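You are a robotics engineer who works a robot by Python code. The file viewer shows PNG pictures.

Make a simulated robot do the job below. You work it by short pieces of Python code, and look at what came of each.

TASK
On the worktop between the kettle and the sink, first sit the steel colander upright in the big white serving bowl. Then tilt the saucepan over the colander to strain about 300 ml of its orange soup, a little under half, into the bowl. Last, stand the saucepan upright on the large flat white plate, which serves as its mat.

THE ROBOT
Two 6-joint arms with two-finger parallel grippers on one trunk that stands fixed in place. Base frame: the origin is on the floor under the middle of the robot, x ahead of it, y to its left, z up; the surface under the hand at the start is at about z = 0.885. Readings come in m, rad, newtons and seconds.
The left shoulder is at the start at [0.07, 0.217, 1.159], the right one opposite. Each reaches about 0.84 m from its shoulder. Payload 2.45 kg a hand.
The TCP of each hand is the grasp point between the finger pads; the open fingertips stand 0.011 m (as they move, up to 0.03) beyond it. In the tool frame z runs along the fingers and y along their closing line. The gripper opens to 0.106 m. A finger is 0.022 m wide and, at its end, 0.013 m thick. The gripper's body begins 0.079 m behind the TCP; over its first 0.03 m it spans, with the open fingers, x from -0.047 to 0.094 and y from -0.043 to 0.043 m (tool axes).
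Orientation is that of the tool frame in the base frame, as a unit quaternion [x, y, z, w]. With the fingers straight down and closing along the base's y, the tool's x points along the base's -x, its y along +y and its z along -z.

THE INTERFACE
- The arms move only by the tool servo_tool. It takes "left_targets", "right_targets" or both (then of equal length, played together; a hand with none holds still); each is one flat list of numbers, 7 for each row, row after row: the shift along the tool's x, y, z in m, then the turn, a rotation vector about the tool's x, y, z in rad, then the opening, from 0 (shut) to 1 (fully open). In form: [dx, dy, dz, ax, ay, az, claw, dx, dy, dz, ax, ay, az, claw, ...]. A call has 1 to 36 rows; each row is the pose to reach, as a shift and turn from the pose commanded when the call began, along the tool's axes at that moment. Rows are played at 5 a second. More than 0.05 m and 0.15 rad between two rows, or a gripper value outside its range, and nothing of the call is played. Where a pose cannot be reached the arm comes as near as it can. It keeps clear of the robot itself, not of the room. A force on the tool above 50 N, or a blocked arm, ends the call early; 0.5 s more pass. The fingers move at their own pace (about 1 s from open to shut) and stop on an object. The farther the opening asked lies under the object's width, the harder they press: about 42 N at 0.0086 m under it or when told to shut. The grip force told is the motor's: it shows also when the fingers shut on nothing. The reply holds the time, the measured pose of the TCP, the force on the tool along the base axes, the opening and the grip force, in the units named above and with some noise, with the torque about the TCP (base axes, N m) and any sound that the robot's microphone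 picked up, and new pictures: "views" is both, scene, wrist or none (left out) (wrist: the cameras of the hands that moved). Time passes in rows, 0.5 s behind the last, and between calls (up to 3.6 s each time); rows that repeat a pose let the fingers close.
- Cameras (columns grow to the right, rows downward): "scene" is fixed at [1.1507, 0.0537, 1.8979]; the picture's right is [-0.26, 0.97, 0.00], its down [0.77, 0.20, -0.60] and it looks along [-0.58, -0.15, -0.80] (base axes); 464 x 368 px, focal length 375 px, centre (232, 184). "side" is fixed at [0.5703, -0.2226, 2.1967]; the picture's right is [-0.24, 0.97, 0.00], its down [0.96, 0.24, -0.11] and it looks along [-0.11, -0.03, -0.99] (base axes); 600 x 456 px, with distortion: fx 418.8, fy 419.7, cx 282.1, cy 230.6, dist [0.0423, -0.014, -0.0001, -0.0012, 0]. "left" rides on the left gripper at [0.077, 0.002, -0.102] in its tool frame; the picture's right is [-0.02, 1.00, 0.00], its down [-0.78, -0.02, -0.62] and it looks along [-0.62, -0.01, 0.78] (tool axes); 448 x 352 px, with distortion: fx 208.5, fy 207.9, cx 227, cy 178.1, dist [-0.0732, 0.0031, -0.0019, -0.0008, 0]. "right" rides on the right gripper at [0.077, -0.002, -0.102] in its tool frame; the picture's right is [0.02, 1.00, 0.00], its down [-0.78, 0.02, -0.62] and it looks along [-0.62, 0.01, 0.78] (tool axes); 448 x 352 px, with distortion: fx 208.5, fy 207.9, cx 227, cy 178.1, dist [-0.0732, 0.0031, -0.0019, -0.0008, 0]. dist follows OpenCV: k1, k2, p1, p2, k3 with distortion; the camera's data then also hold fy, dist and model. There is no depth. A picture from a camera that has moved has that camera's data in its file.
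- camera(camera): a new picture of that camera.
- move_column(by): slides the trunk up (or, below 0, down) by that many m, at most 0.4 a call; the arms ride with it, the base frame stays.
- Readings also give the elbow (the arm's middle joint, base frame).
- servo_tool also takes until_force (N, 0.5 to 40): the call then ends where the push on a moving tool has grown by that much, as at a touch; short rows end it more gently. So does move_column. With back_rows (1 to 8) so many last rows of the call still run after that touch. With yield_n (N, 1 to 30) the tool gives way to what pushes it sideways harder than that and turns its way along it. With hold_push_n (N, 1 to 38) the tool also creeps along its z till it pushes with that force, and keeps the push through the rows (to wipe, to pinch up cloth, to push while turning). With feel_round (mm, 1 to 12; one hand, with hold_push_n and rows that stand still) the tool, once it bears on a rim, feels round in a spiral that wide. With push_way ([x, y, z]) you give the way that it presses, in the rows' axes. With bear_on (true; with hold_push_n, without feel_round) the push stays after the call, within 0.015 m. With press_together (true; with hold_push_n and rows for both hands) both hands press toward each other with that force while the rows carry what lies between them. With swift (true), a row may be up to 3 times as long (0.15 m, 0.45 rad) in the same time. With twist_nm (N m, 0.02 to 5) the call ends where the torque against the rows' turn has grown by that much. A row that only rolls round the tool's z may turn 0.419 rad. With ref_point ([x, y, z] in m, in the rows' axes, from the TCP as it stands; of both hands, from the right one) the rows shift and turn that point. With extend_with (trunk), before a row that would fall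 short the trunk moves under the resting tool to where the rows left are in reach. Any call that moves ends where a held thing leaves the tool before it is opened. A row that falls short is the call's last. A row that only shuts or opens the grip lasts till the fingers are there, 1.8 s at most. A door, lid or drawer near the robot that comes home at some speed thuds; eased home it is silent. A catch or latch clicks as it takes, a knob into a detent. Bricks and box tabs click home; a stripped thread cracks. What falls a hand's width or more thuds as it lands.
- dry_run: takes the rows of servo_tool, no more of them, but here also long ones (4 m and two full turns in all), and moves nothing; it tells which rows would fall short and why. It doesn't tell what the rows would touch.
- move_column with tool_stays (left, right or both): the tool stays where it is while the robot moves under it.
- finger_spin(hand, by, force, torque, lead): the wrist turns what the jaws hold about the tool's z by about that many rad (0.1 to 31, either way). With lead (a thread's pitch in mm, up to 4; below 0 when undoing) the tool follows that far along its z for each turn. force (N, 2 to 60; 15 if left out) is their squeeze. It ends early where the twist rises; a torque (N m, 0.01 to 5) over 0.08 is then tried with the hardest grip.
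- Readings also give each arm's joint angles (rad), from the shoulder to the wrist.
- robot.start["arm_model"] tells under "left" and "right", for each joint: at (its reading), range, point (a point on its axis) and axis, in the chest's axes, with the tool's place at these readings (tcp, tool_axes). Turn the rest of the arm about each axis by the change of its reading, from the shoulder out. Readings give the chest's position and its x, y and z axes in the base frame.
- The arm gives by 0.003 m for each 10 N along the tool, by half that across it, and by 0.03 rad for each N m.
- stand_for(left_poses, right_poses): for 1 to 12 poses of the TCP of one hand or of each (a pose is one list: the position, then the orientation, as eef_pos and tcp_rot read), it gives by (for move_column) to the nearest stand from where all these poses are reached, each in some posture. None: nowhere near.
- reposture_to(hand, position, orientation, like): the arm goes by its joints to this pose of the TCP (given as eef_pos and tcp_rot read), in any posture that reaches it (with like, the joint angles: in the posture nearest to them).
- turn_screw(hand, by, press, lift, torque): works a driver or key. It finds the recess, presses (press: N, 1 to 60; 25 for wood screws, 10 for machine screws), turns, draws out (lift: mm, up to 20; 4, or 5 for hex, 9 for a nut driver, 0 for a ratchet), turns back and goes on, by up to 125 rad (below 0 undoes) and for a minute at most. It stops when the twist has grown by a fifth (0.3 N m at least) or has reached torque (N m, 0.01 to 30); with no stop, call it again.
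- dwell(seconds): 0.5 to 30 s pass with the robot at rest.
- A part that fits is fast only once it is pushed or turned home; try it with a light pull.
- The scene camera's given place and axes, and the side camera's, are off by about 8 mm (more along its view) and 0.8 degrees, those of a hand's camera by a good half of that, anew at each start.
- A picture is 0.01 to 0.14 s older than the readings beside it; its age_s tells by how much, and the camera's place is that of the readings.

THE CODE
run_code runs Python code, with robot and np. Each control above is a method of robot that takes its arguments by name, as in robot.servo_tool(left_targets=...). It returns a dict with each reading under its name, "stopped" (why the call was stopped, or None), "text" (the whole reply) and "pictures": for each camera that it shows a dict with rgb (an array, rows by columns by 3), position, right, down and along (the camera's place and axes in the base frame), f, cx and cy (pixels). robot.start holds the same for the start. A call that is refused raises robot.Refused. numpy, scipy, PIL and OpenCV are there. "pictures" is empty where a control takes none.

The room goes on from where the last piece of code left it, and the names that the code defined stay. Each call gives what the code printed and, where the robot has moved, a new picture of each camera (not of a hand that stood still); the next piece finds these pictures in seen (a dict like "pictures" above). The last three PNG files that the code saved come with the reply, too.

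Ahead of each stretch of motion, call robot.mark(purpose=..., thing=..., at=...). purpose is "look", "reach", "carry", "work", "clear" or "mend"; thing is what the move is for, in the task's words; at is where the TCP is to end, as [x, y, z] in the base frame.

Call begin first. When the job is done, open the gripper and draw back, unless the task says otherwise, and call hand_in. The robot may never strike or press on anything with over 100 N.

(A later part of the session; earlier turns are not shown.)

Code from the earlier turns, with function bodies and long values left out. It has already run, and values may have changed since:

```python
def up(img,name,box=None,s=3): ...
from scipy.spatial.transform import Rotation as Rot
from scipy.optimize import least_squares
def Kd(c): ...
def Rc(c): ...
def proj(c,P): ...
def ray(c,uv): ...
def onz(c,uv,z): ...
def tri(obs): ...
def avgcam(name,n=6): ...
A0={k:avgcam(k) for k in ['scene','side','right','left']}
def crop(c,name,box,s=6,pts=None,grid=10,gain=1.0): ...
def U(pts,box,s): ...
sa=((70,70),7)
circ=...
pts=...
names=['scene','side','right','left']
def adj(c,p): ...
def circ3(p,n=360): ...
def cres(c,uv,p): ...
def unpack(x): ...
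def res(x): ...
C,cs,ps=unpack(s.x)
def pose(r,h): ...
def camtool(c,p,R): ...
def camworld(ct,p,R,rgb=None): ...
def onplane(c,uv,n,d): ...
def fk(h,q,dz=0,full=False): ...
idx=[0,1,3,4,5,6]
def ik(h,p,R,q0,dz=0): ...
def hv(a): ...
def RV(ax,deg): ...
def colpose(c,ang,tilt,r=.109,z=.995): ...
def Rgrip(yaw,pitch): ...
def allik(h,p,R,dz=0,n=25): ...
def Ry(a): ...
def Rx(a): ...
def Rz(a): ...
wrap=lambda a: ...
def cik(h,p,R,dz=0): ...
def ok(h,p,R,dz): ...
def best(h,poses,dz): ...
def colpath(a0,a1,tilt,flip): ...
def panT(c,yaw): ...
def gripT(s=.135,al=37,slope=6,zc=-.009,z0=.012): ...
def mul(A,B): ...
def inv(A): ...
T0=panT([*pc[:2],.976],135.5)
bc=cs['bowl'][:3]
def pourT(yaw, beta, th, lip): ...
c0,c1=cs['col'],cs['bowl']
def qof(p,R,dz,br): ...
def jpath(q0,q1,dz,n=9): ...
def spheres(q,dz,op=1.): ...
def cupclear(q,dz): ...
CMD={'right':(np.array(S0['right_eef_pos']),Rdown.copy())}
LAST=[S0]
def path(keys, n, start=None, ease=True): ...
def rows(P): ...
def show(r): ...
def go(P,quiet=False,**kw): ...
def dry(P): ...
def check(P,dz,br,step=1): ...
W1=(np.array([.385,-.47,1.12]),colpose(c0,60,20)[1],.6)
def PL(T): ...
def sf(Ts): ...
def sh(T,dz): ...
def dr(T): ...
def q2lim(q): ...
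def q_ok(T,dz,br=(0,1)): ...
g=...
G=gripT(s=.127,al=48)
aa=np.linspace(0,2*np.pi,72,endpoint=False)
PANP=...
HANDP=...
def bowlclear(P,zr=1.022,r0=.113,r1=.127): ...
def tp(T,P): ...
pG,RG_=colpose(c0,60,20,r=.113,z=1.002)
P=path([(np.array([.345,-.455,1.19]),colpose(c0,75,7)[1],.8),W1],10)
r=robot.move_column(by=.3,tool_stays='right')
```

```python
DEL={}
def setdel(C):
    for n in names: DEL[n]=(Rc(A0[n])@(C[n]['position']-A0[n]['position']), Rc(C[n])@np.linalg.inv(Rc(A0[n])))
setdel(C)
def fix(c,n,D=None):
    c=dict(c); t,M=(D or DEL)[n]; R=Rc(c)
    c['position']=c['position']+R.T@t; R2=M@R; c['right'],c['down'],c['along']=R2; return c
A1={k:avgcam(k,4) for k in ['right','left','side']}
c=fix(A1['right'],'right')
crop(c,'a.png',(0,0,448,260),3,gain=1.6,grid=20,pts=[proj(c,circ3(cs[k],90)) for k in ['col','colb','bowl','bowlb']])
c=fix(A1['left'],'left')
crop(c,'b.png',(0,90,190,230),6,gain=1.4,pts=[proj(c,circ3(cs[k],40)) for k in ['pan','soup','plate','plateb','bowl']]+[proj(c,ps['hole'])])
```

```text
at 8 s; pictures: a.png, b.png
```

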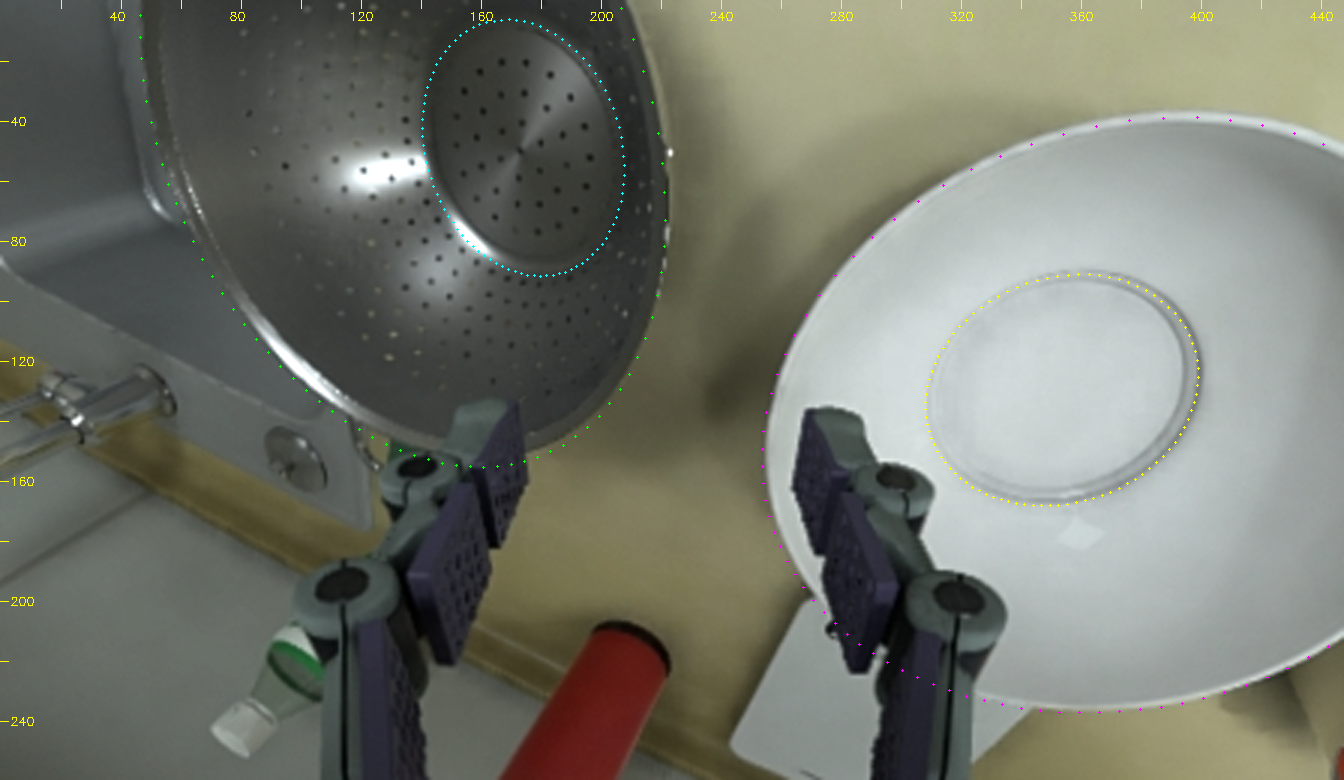

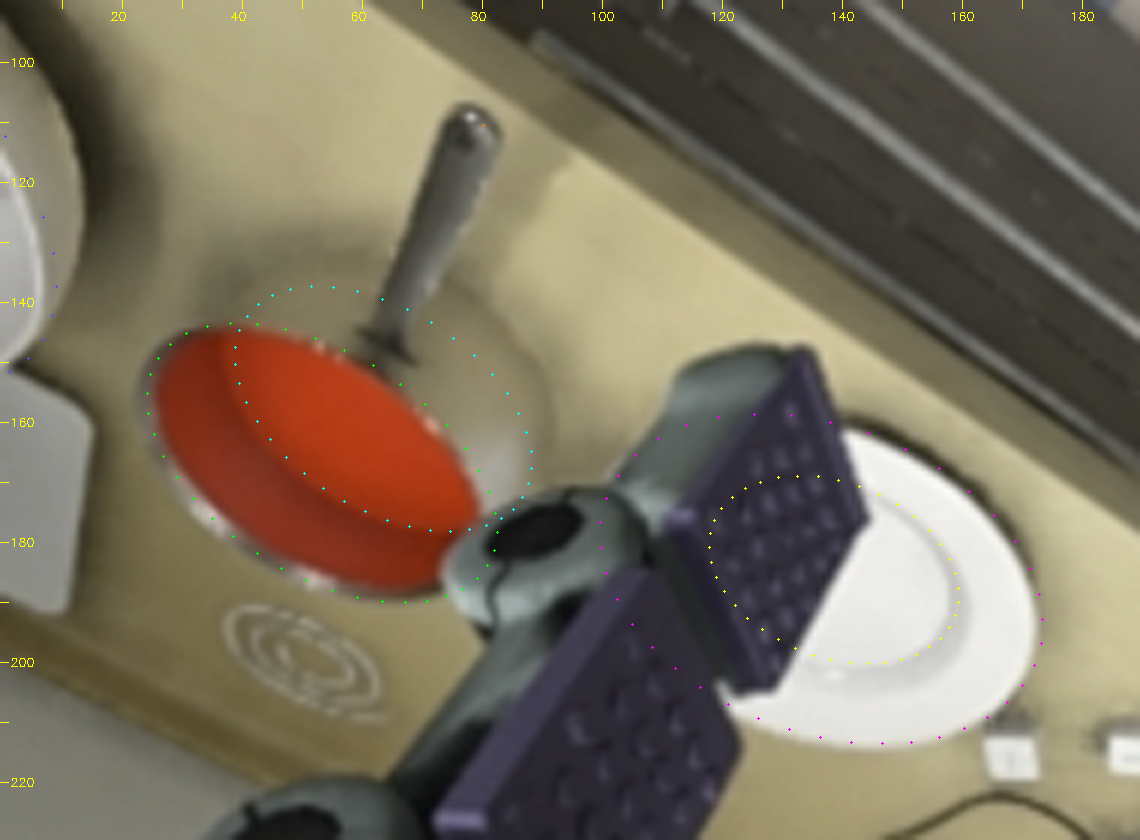

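```python
VIEW={n:(n,A0[n]) for n in names}; VIEW['r1']=('right',A1['right']); VIEW['l1']=('left',A1['left'])
o3=((0,0),3); lb_=((0,90),6)
circ['col']['r1']=U([(143,30),(155,110),(190,215),(250,320),(330,405),(420,450),(560,435),(630,370),(663,280),(672,160),(660,70),(640,5)],*o3)
circ['bowl']['r1']=U([(766,450),(790,345),(870,235),(1000,150),(1180,110),(1330,142),(1330,655),(1200,700),(1070,712),(800,580)],*o3)
circ['bowlb']['r1']=U([(926,400),(980,310),(1090,269),(1170,300),(1202,380),(1150,470),(1050,503),(965,478)],*o3)
circ['pan']['l1']=U([(137,395),(165,342),(230,323),(320,342),(430,422),(400,602),(310,587),(205,520),(155,455)],*lb_)
circ['soup']['l1']=U([(222,350),(235,405),(280,465),(340,508),(420,532),(465,527)],*lb_)
circ['plate']['l1']=U([(850,430),(940,470),(1010,540),(1037,620),(1000,712),(900,748),(790,740)],*lb_)
pts['hole']['l1']=U((468,135),*lb_); pts['colc']['r1']=U((519,151),*o3)
def BA():
    global cs,ps,XD
    ck=list(circ); pk=list(pts)
    def un(x):
        D={n:(x[6*i:6*i+3],Rot.from_rotvec(x[6*i+3:6*i+6]).as_matrix()) for i,n in enumerate(names)}
        o=24+4*len(ck)
        return D,{k:x[24+4*i:28+4*i] for i,k in enumerate(ck)},{k:x[o+3*i:o+3*i+3] for i,k in enumerate(pk)}
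    def f(x):
        D,c_,p_=un(x); V={k:fix(c,n,D) for k,(n,c) in VIEW.items()}; r=[]
        for i in range(4):
            s=1 if i<2 else .55
            r+=[x[6*i:6*i+3]/(.006*s),x[6*i+3:6*i+6]/(.009*s)]
        for k,v in circ.items():
            for n,uv in v.items(): r.append(cres(V[n],uv,c_[k])/(.6 if n in names else 1.))
        for k,v in pts.items():
            for n,uv in v.items(): r.append((proj(V[n],p_[k])-uv).ravel()/.8)
        return np.concatenate(r)
    x0=np.concatenate([np.zeros(24)]+[cs[k] for k in ck]+[ps[k] for k in pk])
    s=least_squares(f,x0,loss='soft_l1'); D,cs,ps=un(s.x); DEL.update(D); XD=s.x[:24]
    print(s.x[:24].reshape(4,6),np.sqrt(np.mean(s.fun**2)))
    for k in cs: print(k,cs[k])
    print('hole',ps['hole'])
BA()
c0,c1=cs['col'],cs['bowl']
pG,RG_=colpose(c0,60,20,r=.113,z=c0[2]-.004)
pP,RP=pG-.06*RG_[:,2],RG_
qP=qof(pP,RP,.3,(0,0))[0]; print(pP,qP)
r=robot.reposture_to(hand='right',position=pP.tolist(),orientation=Rot.from_matrix(RP).as_quat().tolist(),like=qP.tolist()); show(r); LAST[0]=r
CMD['right']=(pP,RP)
```

```text
[[-0.0016 -0.0014  0.0022  0.0065  0.0002 -0.0026]
 [-0.003   0.0038 -0.0049  0.0029 -0.0121  0.0053]
 [ 0.0037  0.0002  0.0026 -0.0049 -0.0095  0.0011]
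 [ 0.0023  0.0007  0.0033  0.003  -0.0069  0.0001]] 0.7031521555296697
col [ 0.2744 -0.5933  1.0021  0.1215]
colb [ 0.274  -0.593   0.8969  0.0592]
bowl [ 0.4888 -0.3901  0.9789  0.1261]
bowlb [ 0.4888 -0.3896  0.8913  0.0608]
pan [ 0.681  -0.2118  0.9712  0.0904]
soup [ 0.6819 -0.2125  0.9163  0.0815]
plate [ 0.8311 -0.0041  0.9023  0.136 ]
plateb [ 0.8298 -0.0032  0.8834  0.0782]
hole [ 0.5021 -0.0363  0.975 ]
[ 0.3411 -0.4776  1.0545] [-0.2359  1.0111  0.      1.8672  0.7214 -1.7419  0.7619]
t: 10.7
right_eef_pos: [0.3402, -0.477, 1.0537]
right_tcp_rot: [0.254, 0.951, -0.17, -0.042]
right_ft_force: [-0.1, 0.5, -0.3]
right_torque: [0.01, 0.02, 0.01]
right_width: 0.0644
right_grip_force: 0.0
right_joint angles: [-0.257, 1.033, 0.0, 1.88, 0.737, -1.723, 0.78]
right_elbow: [0.0614, -0.4719, 1.3022]
trunk travel left (down, up): [-0.932, 0.008]
chest position: [0.0031, -0.0004, 1.4603]
at 11 s; pictures: scene, right, side
```

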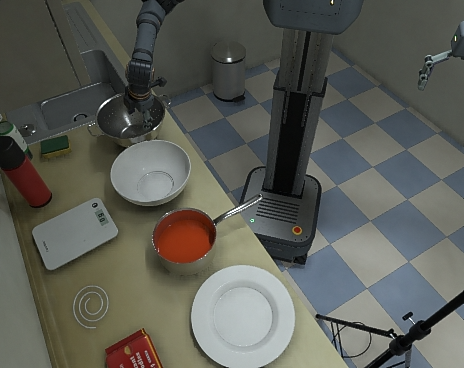

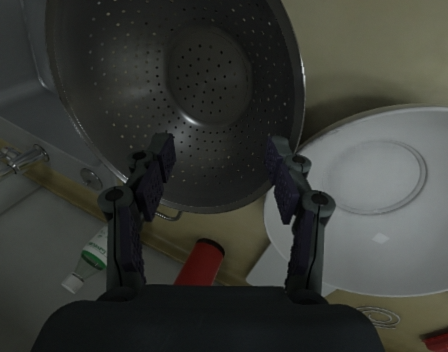

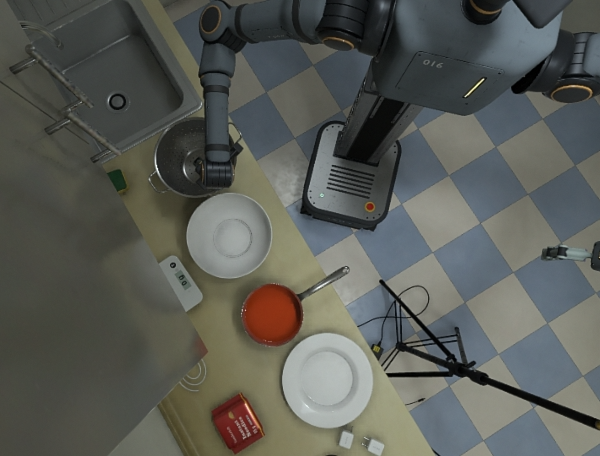

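```python
A2={k:avgcam(k,4) for k in ['right','scene','side']}
c=fix(A2['right'],'right'); crop(c,'a.png',(0,0,448,310),3,gain=1.7,grid=20,pts=[proj(c,circ3(cs[k],90)) for k in ['bowl','bowlb']])
c=fix(A2['scene'],'scene'); crop(c,'b.png',(70,70,210,215),7,gain=1.4,pts=[proj(c,circ3(cs[k],60)) for k in ['bowl']])
c=fix(A2['side'],'side'); crop(c,'c.png',(135,100,280,230),7,gain=1.4,pts=[proj(c,circ3(cs[k],60)) for k in ['bowl']])
```

```text
at 11 s; pictures: a.png, b.png, c.png
```

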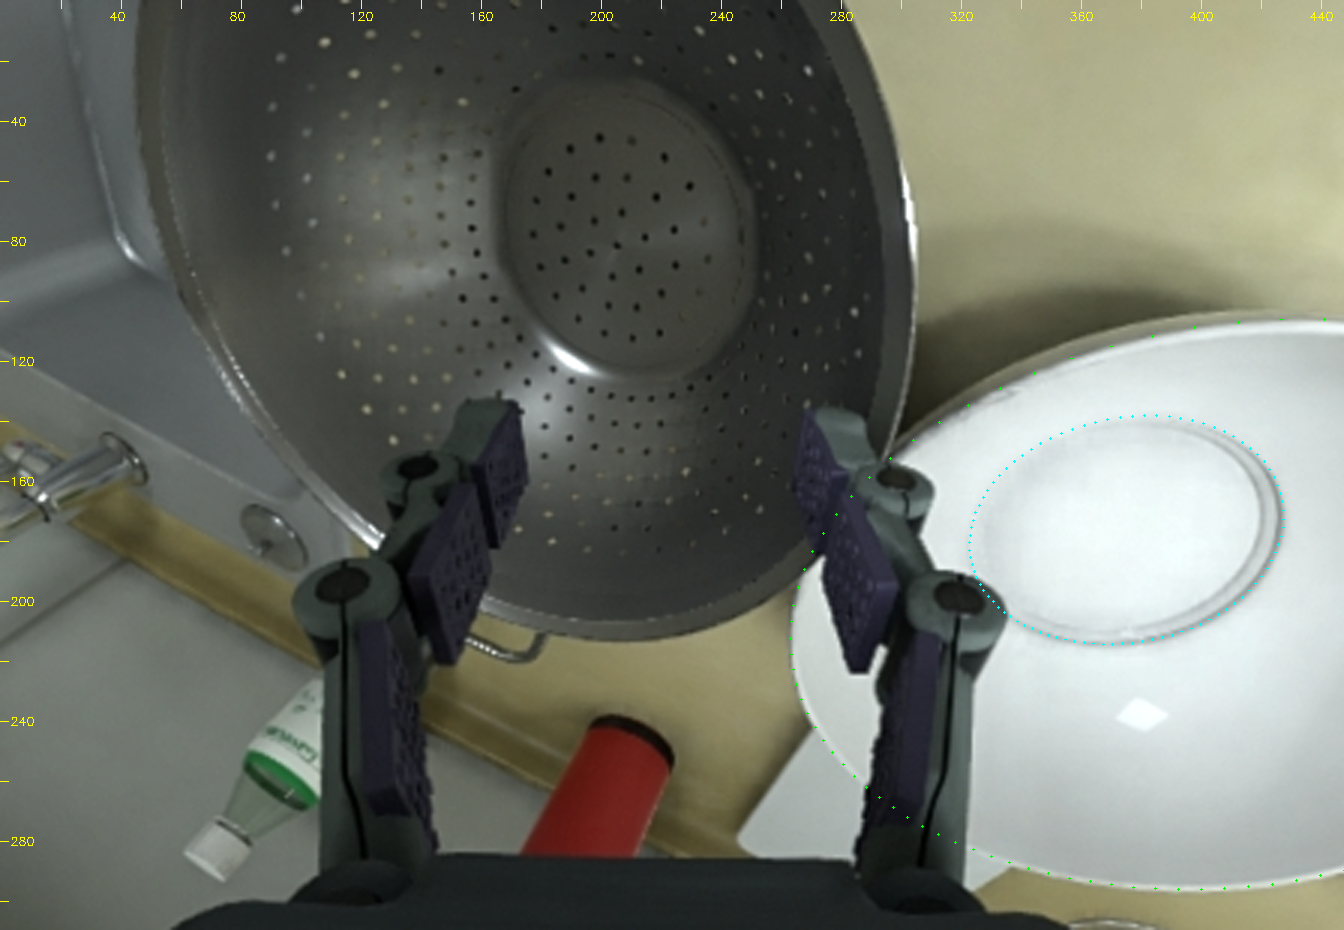

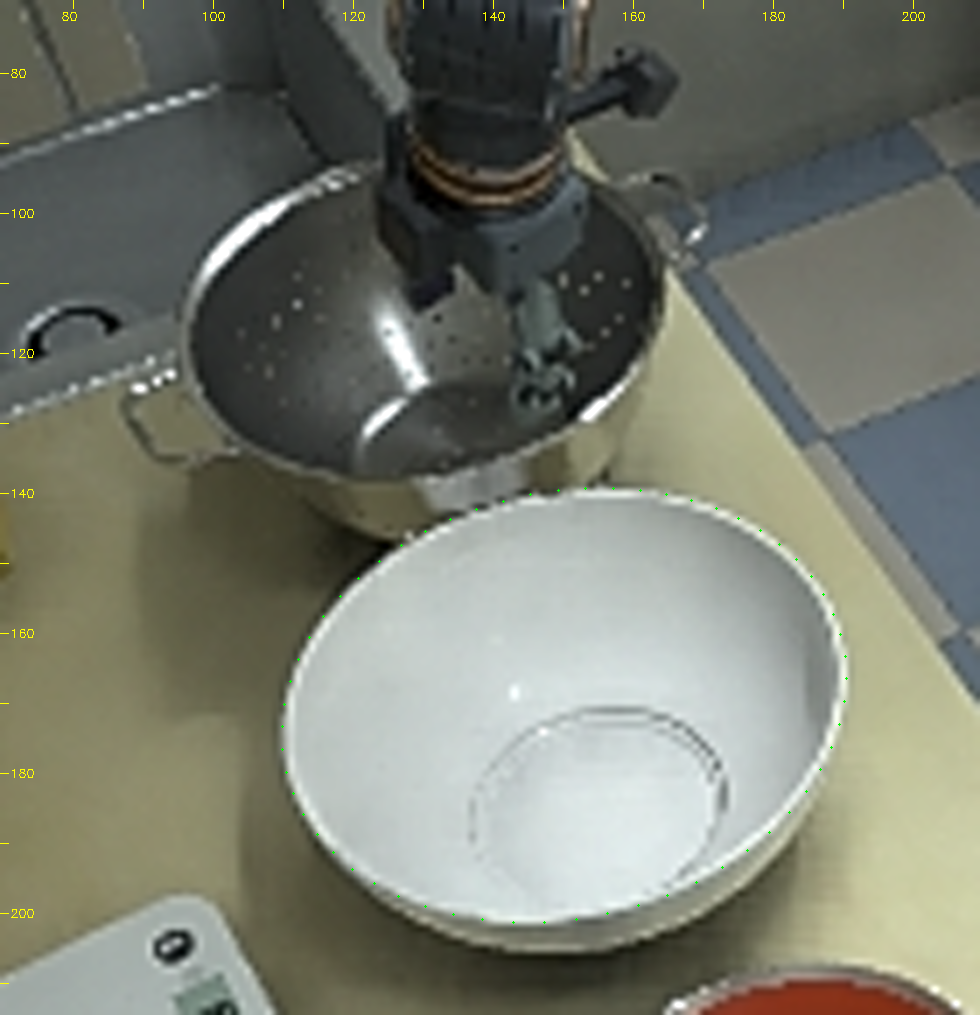

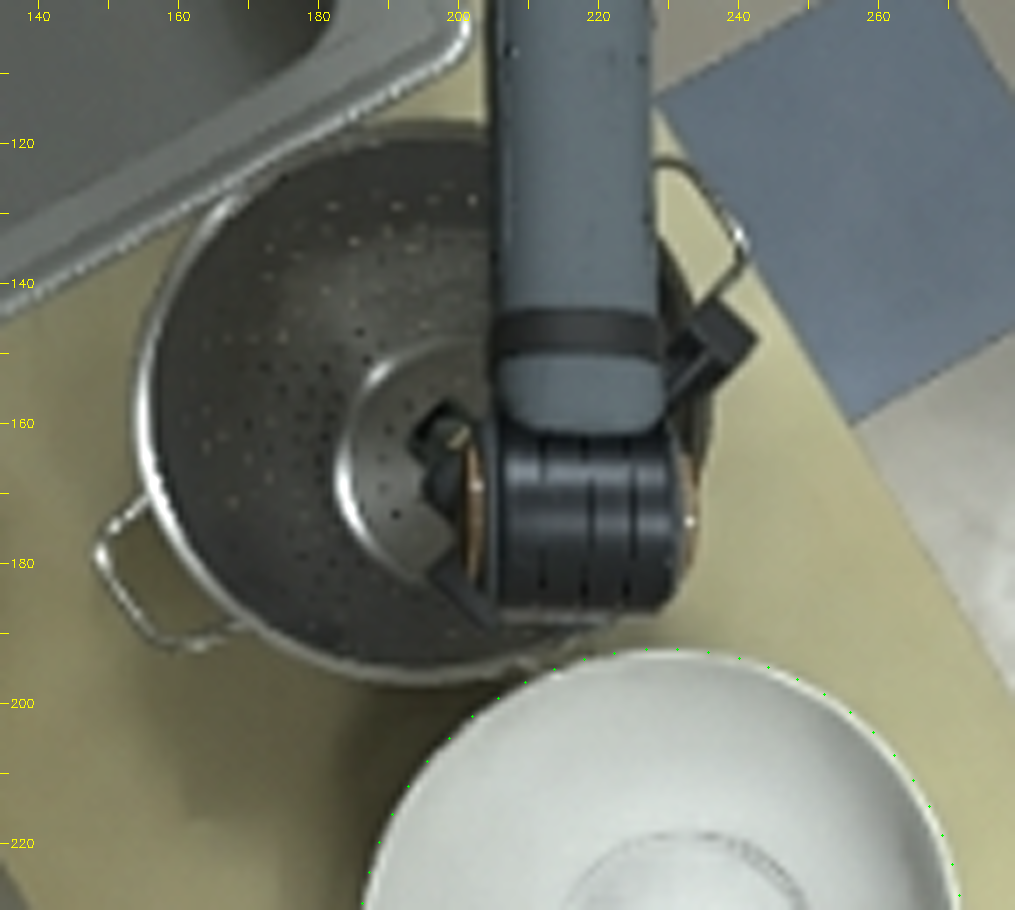

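```python
VIEW['r2']=('right',A2['right'])
circ['col2']={'r2':U([(136,60),(148,190),(185,320),(250,440),(340,535),(540,632),(630,641),(720,625),(785,588),(905,410),(918,280),(905,160),(878,70),(850,10)],*o3),
 'scene':U([(178,330),(200,260),(260,197),(330,170),(650,235),(667,300),(640,370),(570,432),(480,472),(370,485),(260,460),(197,400)],*sa),
 'side':U([(132,410),(150,305),(215,195),(320,132),(430,117),(180,555),(280,650),(420,686),(500,676),(712,440)],(135,100),7)}
pts['colc2']={'r2':U((617,245),*o3),'scene':U((463,454),*sa)}
cs['col2']=cs['col']+[.02,.05,0,0]; ps['colc2']=ps['colc']+[.02,.05,0]
circ['bowl']['r2']=U([(790,650),(915,440),(1035,374),(1200,325),(1330,319),(810,725),(1000,855),(1200,890),(1330,880)],*o3)
BA(); print(ps['colc2'],ps['colc'])
c0,c1=cs['col2'],cs['bowl']; bc=c1[:3].copy()
angs=list(range(40,181,5))
print('         ',' '.join('%3d'%a for a in angs))
for t,z in [(0,1.05),(0,.995),(.03,1.06),(.12,1.10),(.3,1.118),(.5,1.118),(.75,1.118),(.93,1.1),(1,1.07),(1,1.005)]:
    row=[]
    for a in angs:
        q,m=qof(*colpose(c0*(1-t)+c1*t,a,20,r=.113,z=z+.003),.3,(0,0)); row.append('%3d'%(100*m) if m>-.1 else '  .')
    print('%.2f %.2f'%(t,z),' '.join(row))
```

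```text
[[-0.0016 -0.0037  0.0029  0.0073 -0.     -0.0016]
 [-0.0036  0.0023 -0.0042  0.0035 -0.0127  0.0064]
 [ 0.0037  0.0003  0.0024 -0.0046 -0.0107  0.0015]
 [ 0.0021  0.0007  0.0025  0.0029 -0.0065 -0.0001]] 0.7549814424905801
col [ 0.2745 -0.5927  1.0028  0.1212]
colb [ 0.2742 -0.5923  0.8983  0.0591]
bowl [ 0.4883 -0.3897  0.9802  0.1258]
bowlb [ 0.4883 -0.3892  0.8927  0.0606]
pan [ 0.68   -0.2116  0.9724  0.0903]
soup [ 0.6809 -0.2122  0.9176  0.0815]
plate [ 0.8297 -0.0039  0.9038  0.1358]
plateb [ 0.8284 -0.003   0.8849  0.0781]
col2 [ 0.2926 -0.541   1.0041  0.1211]
hole [ 0.5012 -0.0364  0.9761]
[ 0.2918 -0.542   0.8966] [ 0.2735 -0.592   0.8987]
           40  45  50  55  60  65  70  75  80  85  90  95 100 105 110 115 120 125 130 135 140 145 150 155 160 165 170 175 180
0.00 1.05   4   5   7   9  12  17  22  30  38  34   .   .   .   .   .   .   .   .   .   .   .   .   .   .   .   .   .   .   .
0.00 0.99  16  17  18  19  22  24  28  32  38  44  43  40  36   .   .   .   .   .   .   .   .   .   .   .   .   .   .   .   .
0.03 1.06   1   2   3   5   8  12  18  25  35  32   .   .   .   .   .   .   .   .   .   .   .   .   .   .   .   .   .   .   .
0.12 1.10   .   .   .  -8  -5  -2   2   9  19  27   .   .   .   .   .   .   .   .   .   .   .   .   .   .   .   .   .   .   .
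0.30 1.12   .   .   .   .   .   .   .   .   .  -5   2  15  17   .   .   .   .   .   .   .   .   .   .   .   .   .   .   .   .
0.50 1.12   .   .   .   .   .   .   .   .   .   .   .   .  -5   1  12  13   .   .   .   .   .   .   .   .   .   .   .   .   .
0.75 1.12   .   .   .   .   .   .   .   .   .   .   .   .  -9  -7  -5  -2   2  10  14  12   .   .   .   .   .   .   .   .   .
0.93 1.10  -1  -3  -4  -5  -6  -6  -6  -5  -4  -3  -2  -1   0   1   2   4   5   8  11  16  21  19  18   .   .   .   .   .   .
1.00 1.07  11   8   6   4   4   3   3   3   4   5   7   8  10  11  13  14  16  18  20  23  28  28  27  26  26   .   .   .   .
1.00 1.00  36  30  26  24  22  21  21  21  22  23  24  26  28  30  32  34  36  38  41  44  46  44  42  42  42  42  44  46  49
at 11 s; pictures: none, as the robot has not moved
```

```python
pG,RG_=colpose(c0,80,20,r=.114,z=c0[2]-.006)
robot.mark(purpose='reach',thing='steel colander',at=pG.tolist())
P=path([(pG-.066*RG_[:,2]-.012*hv(80),colpose(c0,76,20)[1],.5),(pG-.04*RG_[:,2],RG_,.45),(pG,RG_,.35)],9)
check(P,.3,(0,0)); dry(P)
r=go(P)
c=fix(avgcam('right',3),'right'); crop(c,'a.png',(0,0,448,310),3,gain=1.7,grid=20,pts=[proj(c,circ3(cs[k],180)) for k in ['col2']])
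```

```text
[ 0.339 -0.473  1.055] [-0.25  1.02  1.89  0.72 -1.74  0.77] 0.27 0.219
[ 0.332 -0.46   1.057] [-0.29  1.04  1.95  0.73 -1.73  0.78] 0.27 0.226
[ 0.324 -0.442  1.059] [-0.34  1.05  2.03  0.72 -1.73  0.78] 0.28 0.238
[ 0.317 -0.427  1.06 ] [-0.38  1.05  2.1   0.69 -1.73  0.76] 0.28 0.251
[ 0.314 -0.418  1.06 ] [-0.4   1.04  2.14  0.66 -1.72  0.72] 0.29 0.259
[ 0.315 -0.415  1.041] [-0.41  0.92  2.11  0.53 -1.71  0.59] 0.29 0.277
[ 0.314 -0.419  1.02 ] [-0.4   0.84  2.06  0.45 -1.69  0.52] 0.32 0.292
[ 0.313 -0.426  1.004] [-0.41  0.81  2.01  0.42 -1.65  0.49] 0.36 0.301
[ 0.312 -0.429  0.998] [-0.41  0.8   1.99  0.41 -1.63  0.48] 0.38 0.304
every row is in reach
t: 13.1
right_eef_pos: [0.3117, -0.4292, 0.9994]
right_tcp_rot: [0.085, 0.981, -0.173, -0.016]
right_ft_force: [-0.4, -0.4, -0.1]
right_torque: [0.02, 0.01, -0.01]
right_width: 0.0361
right_grip_force: 0.0
right_joint angles: [-0.419, 0.813, 0.0, 1.995, 0.424, -1.621, 0.489]
right_elbow: [0.0128, -0.4311, 1.2629]
right joints allow a turn about the tool's z of: [2.443, -3.491]
trunk travel left (down, up): [-0.932, 0.008]
chest position: [0.0026, 0.0, 1.4603]
at 13 s; pictures: scene, right, side, a.png
```

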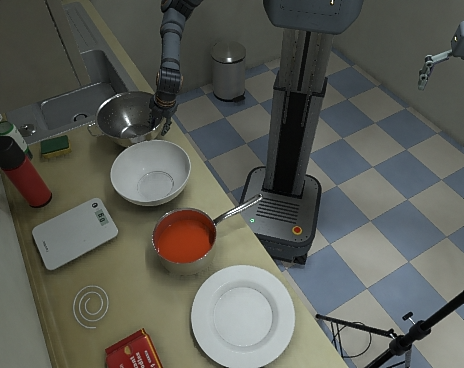

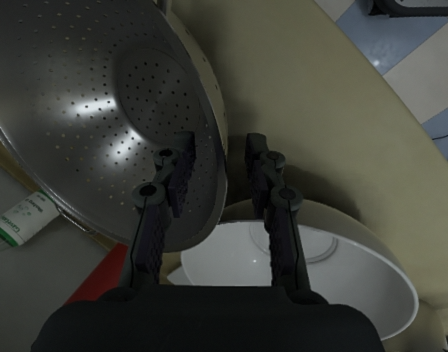

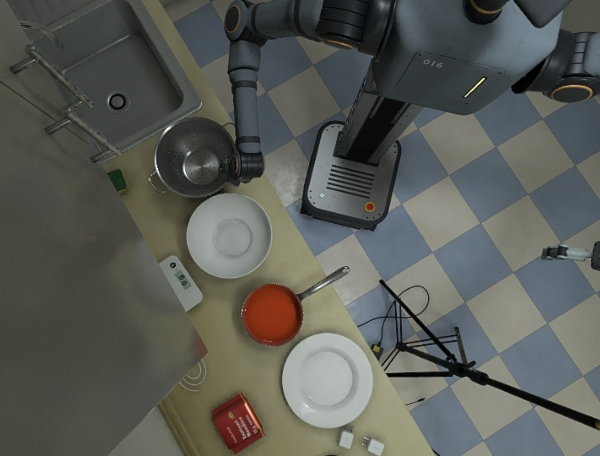

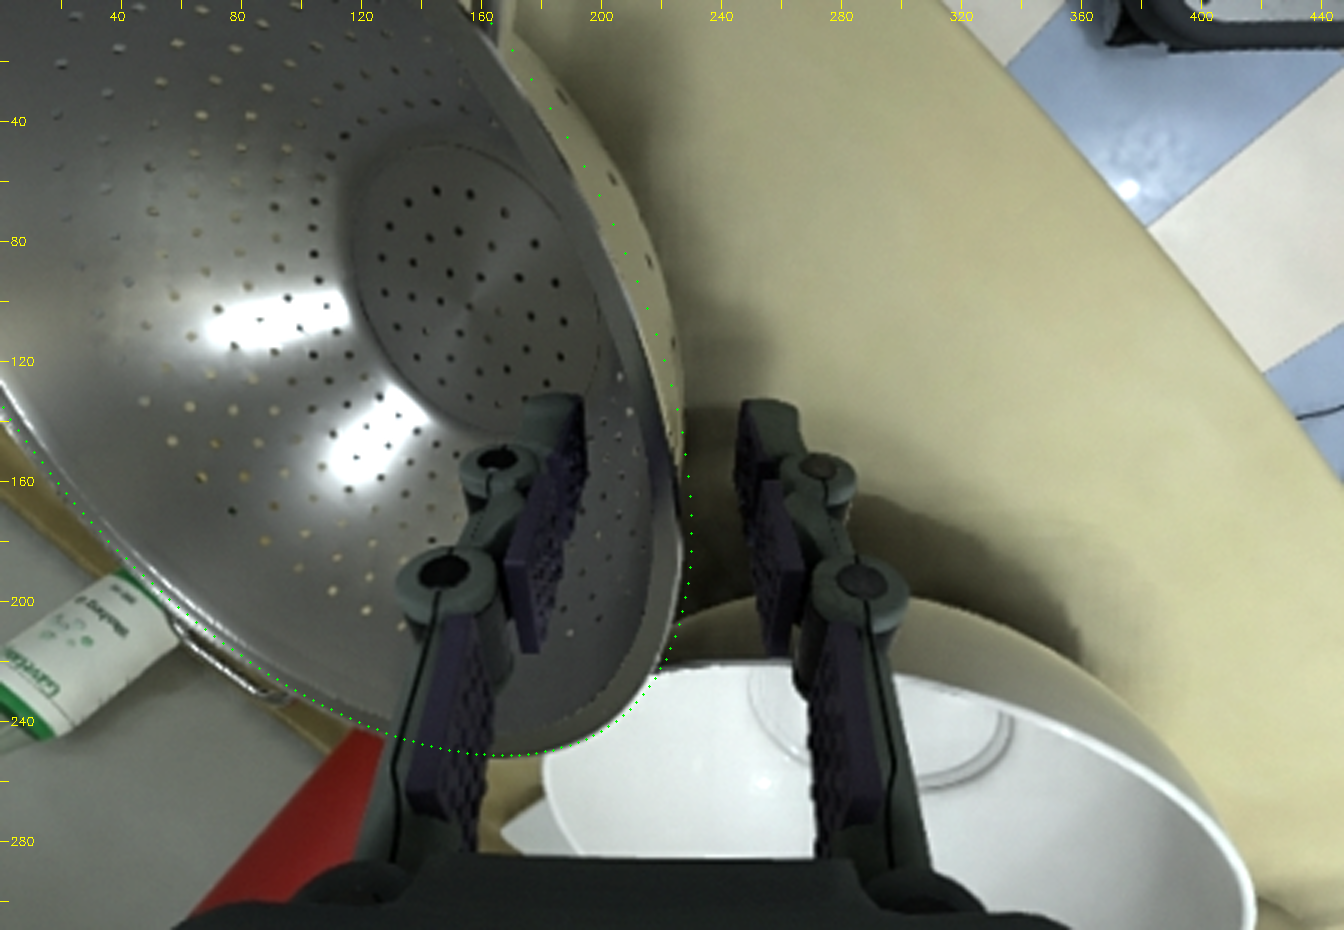

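```python
VIEW['r3']=('right',avgcam('right',2))
r=go([(pG,RG_,0.)],quiet=True); print(r['right_width'],r['right_grip_force'],r['right_ft_force'],r['right_torque'],r['stopped'])
pD,RD=colpose(c1,140,20,r=.114,z=1.008)
if 0.001<r['right_width']<0.016 or r['right_grip_force']>20:
    robot.mark(purpose='carry',thing='steel colander',at=pD.tolist())
    P=path([(*colpose(c0,80,20,r=.114,z=1.035),0.),(*colpose(c0*.96+c1*.04,81,20,r=.114,z=1.075),0.)],6)
    r=go(P)
A3={k:avgcam(k,3) for k in ['right','scene','side']}
TC=mul(pose(r,'right'),mul(inv((pG,RG_)),(c0[:3],np.eye(3))))
def ring(T,r,z,n=90): return tp(T,circ3([0,0,z,r],n))
c=fix(A3['right'],'right'); crop(c,'a.png',(0,0,448,310),3,gain=1.7,grid=20,pts=[proj(c,ring(TC,.121,0)),proj(c,tp(TC,np.array([[0,0,-.106]])))])
c=fix(A3['scene'],'scene'); crop(c,'b.png',(70,55,210,200),7,gain=1.4,pts=[proj(c,ring(TC,.121,0)),proj(c,ring(TC,.062,-.123))])
```

```text
0.0072 41.1 [-0.5, 0.1, -0.4] [0.38, -0.08, -0.02] None
t: 16.6
right_eef_pos: [0.3177, -0.421, 1.0753]
right_tcp_rot: [0.079, 0.983, -0.167, -0.014]
right_ft_force: [0.6, 0.3, -4.4]
right_torque: [0.38, -0.07, 0.03]
right_width: 0.0072
right_grip_force: 41.5
right_joint angles: [-0.478, 1.286, 0.0, 2.176, 0.827, -1.569, 0.787]
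right_elbow: [0.057, -0.503, 1.3737]
right joints allow a turn about the tool's z of: [2.094, -3.665]
trunk travel left (down, up): [-0.932, 0.008]
chest position: [0.0026, -0.0016, 1.4594]
at 17 s; pictures: scene, right, side, a.png, b.png
```

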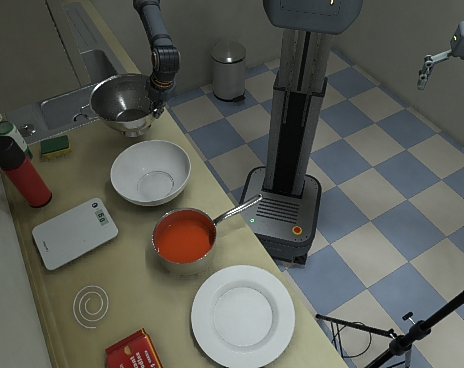

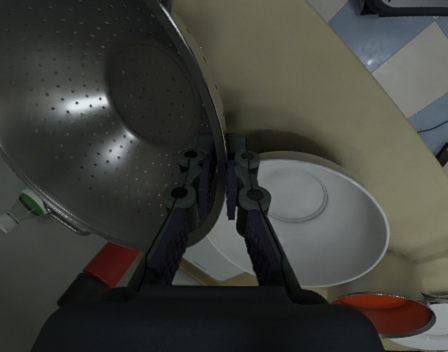

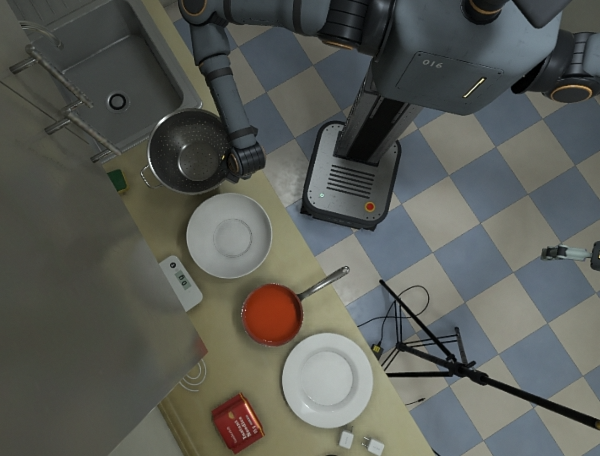

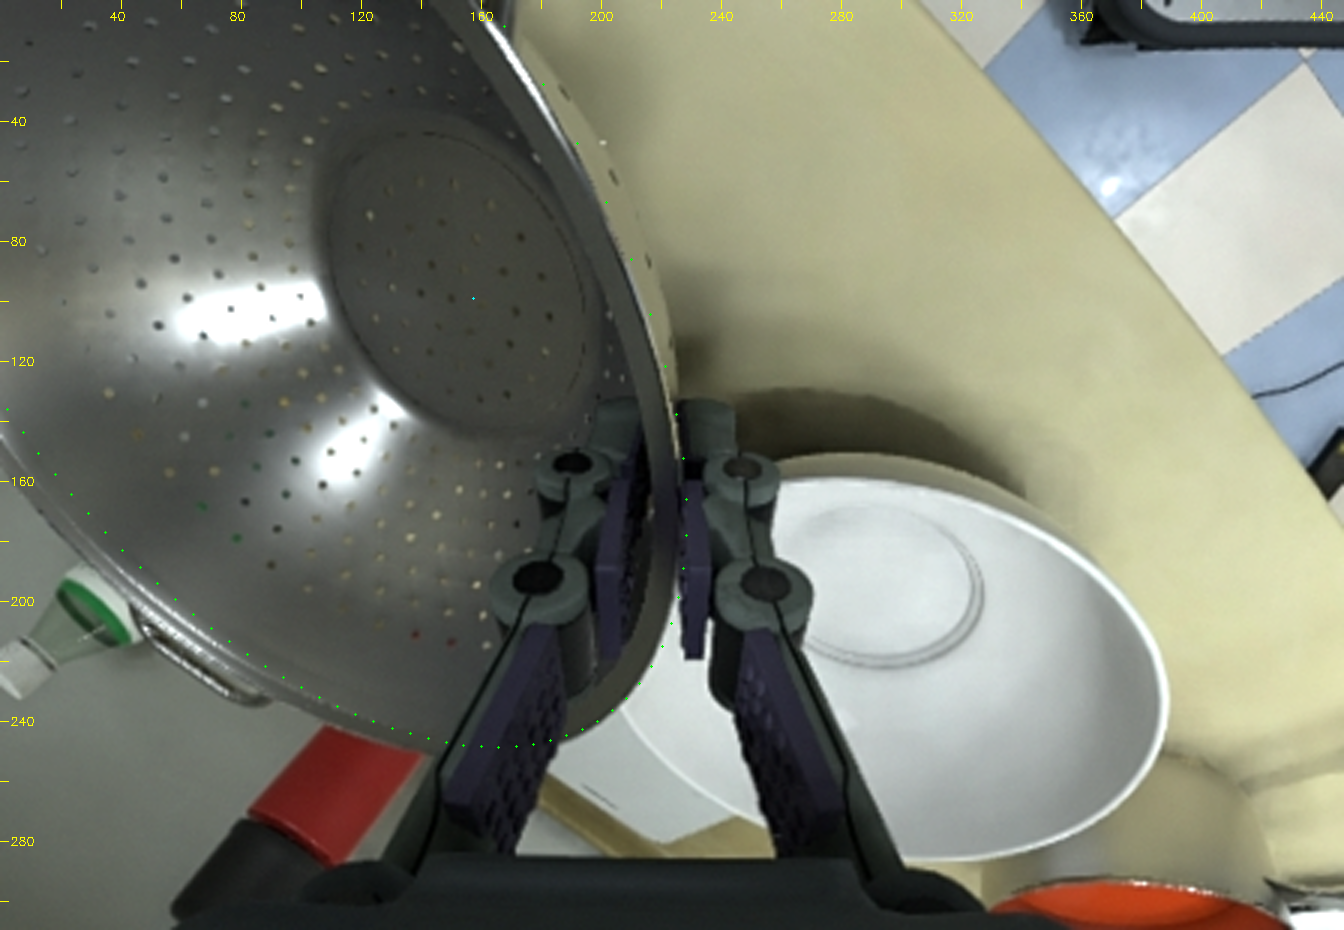

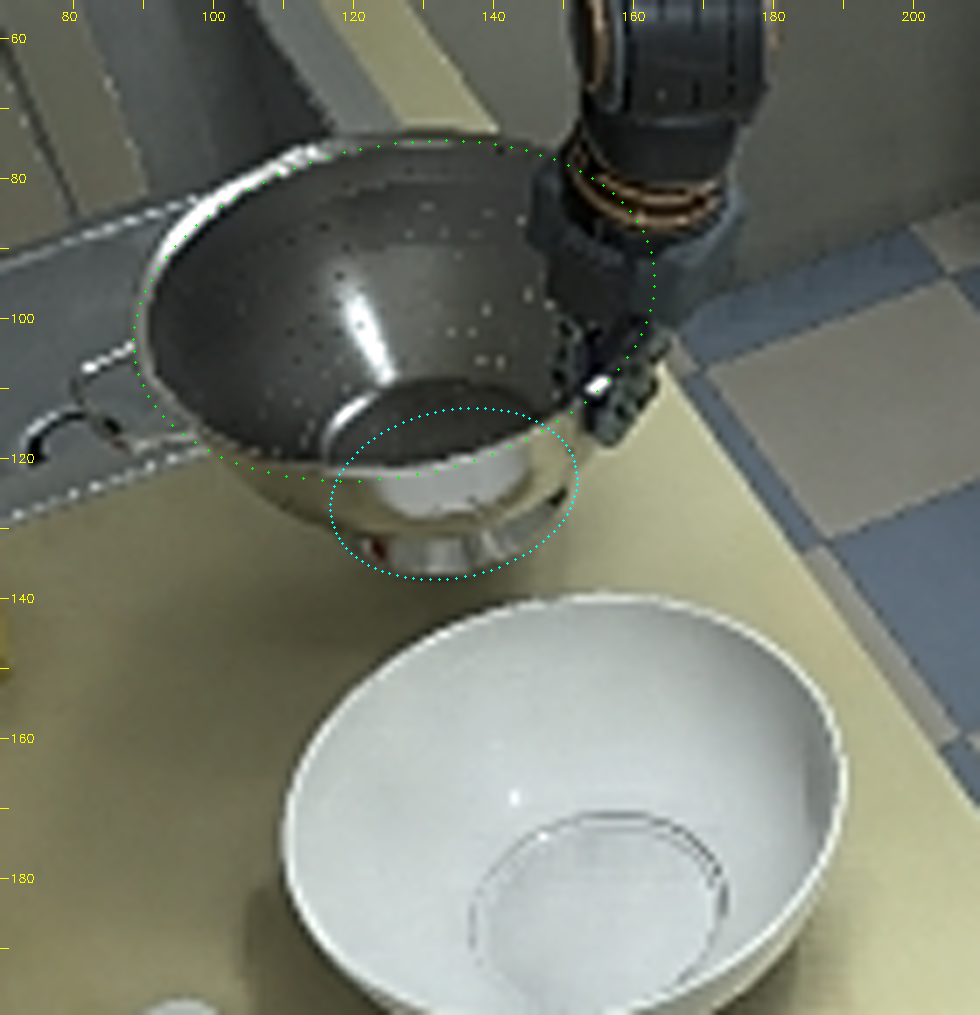

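```python
keys=[(*colpose(c0*(1-t)+c1*t,a,tl,r=.114,z=z),0.) for t,z,a,tl in [(.13,1.104,84,19),(.3,1.118,94,18),(.5,1.118,108,17.5),(.75,1.116,125,17.5),(.93,1.098,133,17.5),(1,1.06,135,17.5),(1,1.03,135,17.5)]]
P=path(keys,18); check(P,.3,(0,0)); dry(P)
```

```text
[ 0.319 -0.422  1.077] [-0.45  1.24  2.17  0.79 -1.61  0.75] 0.34 0.242
[ 0.321 -0.419  1.084] [-0.44  1.27  2.19  0.82 -1.61  0.76] 0.33 0.236
[ 0.325 -0.414  1.095] [-0.43  1.3   2.2   0.86 -1.61  0.77] 0.31 0.229
[ 0.33  -0.408  1.104] [-0.39  1.27  2.22  0.86 -1.65  0.73] 0.29 0.226
[ 0.336 -0.398  1.112] [-0.34  1.19  2.24  0.82 -1.73  0.65] 0.27 0.229
[ 0.341 -0.386  1.118] [-0.29  1.09  2.26  0.75 -1.8   0.53] 0.21 0.235
[ 0.347 -0.374  1.118] [-0.26  0.98  2.28  0.66 -1.85  0.37] 0.15 0.243
[ 0.353 -0.361  1.118] [-0.24  0.88  2.3   0.57 -1.88  0.21] 0.13 0.25
[ 0.359 -0.351  1.118] [-0.23  0.8   2.31  0.5  -1.89  0.04] 0.11 0.257
[ 0.367 -0.341  1.117] [-0.22  0.73  2.31  0.44 -1.89 -0.13] 0.12 0.262
[ 0.377 -0.331  1.115] [-0.19  0.64  2.3   0.37 -1.89 -0.3 ] 0.11 0.266
[ 0.39  -0.322  1.106] [-0.16  0.5   2.26  0.26 -1.89 -0.48] 0.12 0.274
[ 0.4   -0.315  1.092] [-0.15  0.41  2.22  0.17 -1.86 -0.59] 0.15 0.284
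[ 0.406 -0.31   1.073] [-0.15  0.33  2.16  0.1  -1.8  -0.66] 0.21 0.297
[ 0.408 -0.309  1.055] [-0.16  0.3   2.12  0.07 -1.75 -0.68] 0.26 0.309
[ 0.408 -0.309  1.042] [-0.18  0.29  2.09  0.05 -1.71 -0.69] 0.3 0.318
[ 0.408 -0.309  1.033] [-0.18  0.28  2.07  0.04 -1.68 -0.7 ] 0.33 0.323
[ 0.408 -0.309  1.03 ] [-0.19  0.27  2.06  0.04 -1.67 -0.7 ] 0.34 0.325
every row is in reach
at 17 s; pictures: scene, side
```

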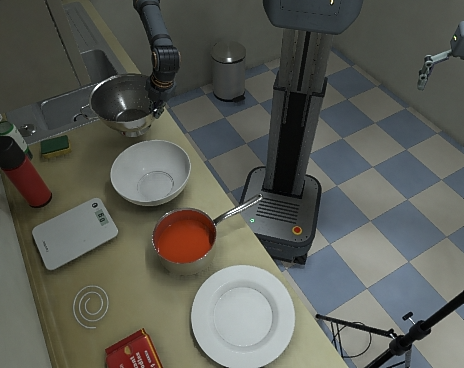

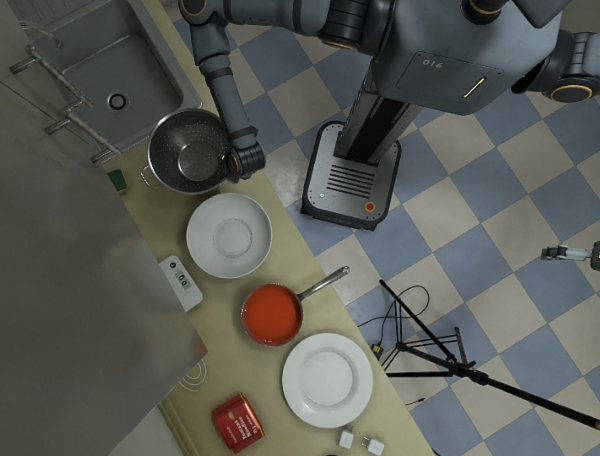

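```python
keys[-2:]=[(*colpose(c1,135,17.5,r=.112,z=z),0.) for z in (1.06,1.026)]
P=path(keys,18); r=go(P)
A4={k:avgcam(k,3) for k in ['right','scene','side']}
c=fix(A4['right'],'right'); crop(c,'a.png',(0,0,448,310),3,gain=1.5,grid=20,pts=[proj(c,circ3(cs['bowl'],120))])
c=fix(A4['scene'],'scene'); crop(c,'b.png',(90,100,220,215),7,gain=1.4,pts=[proj(c,circ3([*c1[:2],1.032,.121],90))])
c=fix(A4['side'],'side'); crop(c,'c.png',(165,170,295,300),7,gain=1.4,pts=[proj(c,circ3([*c1[:2],1.032,.121],90)),proj(c,circ3([*c1[:2],.927,.059],45))])
```

```text
t: 20.9
right_eef_pos: [0.4094, -0.3101, 1.0271]
right_tcp_rot: [-0.378, 0.913, -0.14, 0.056]
right_ft_force: [1.2, -0.3, -3.5]
right_torque: [0.29, 0.28, 0.02]
right_width: 0.0072
right_grip_force: 41.5
right_joint angles: [-0.194, 0.278, 0.0, 2.063, 0.04, -1.662, -0.696]
right_elbow: [0.0433, -0.2961, 1.1736]
right joints allow a turn about the tool's z of: [3.665, -2.269]
trunk travel left (down, up): [-0.932, 0.008]
chest position: [0.0045, -0.0005, 1.4603]
at 21 s; pictures: scene, right, side, a.png, b.png, c.png
```

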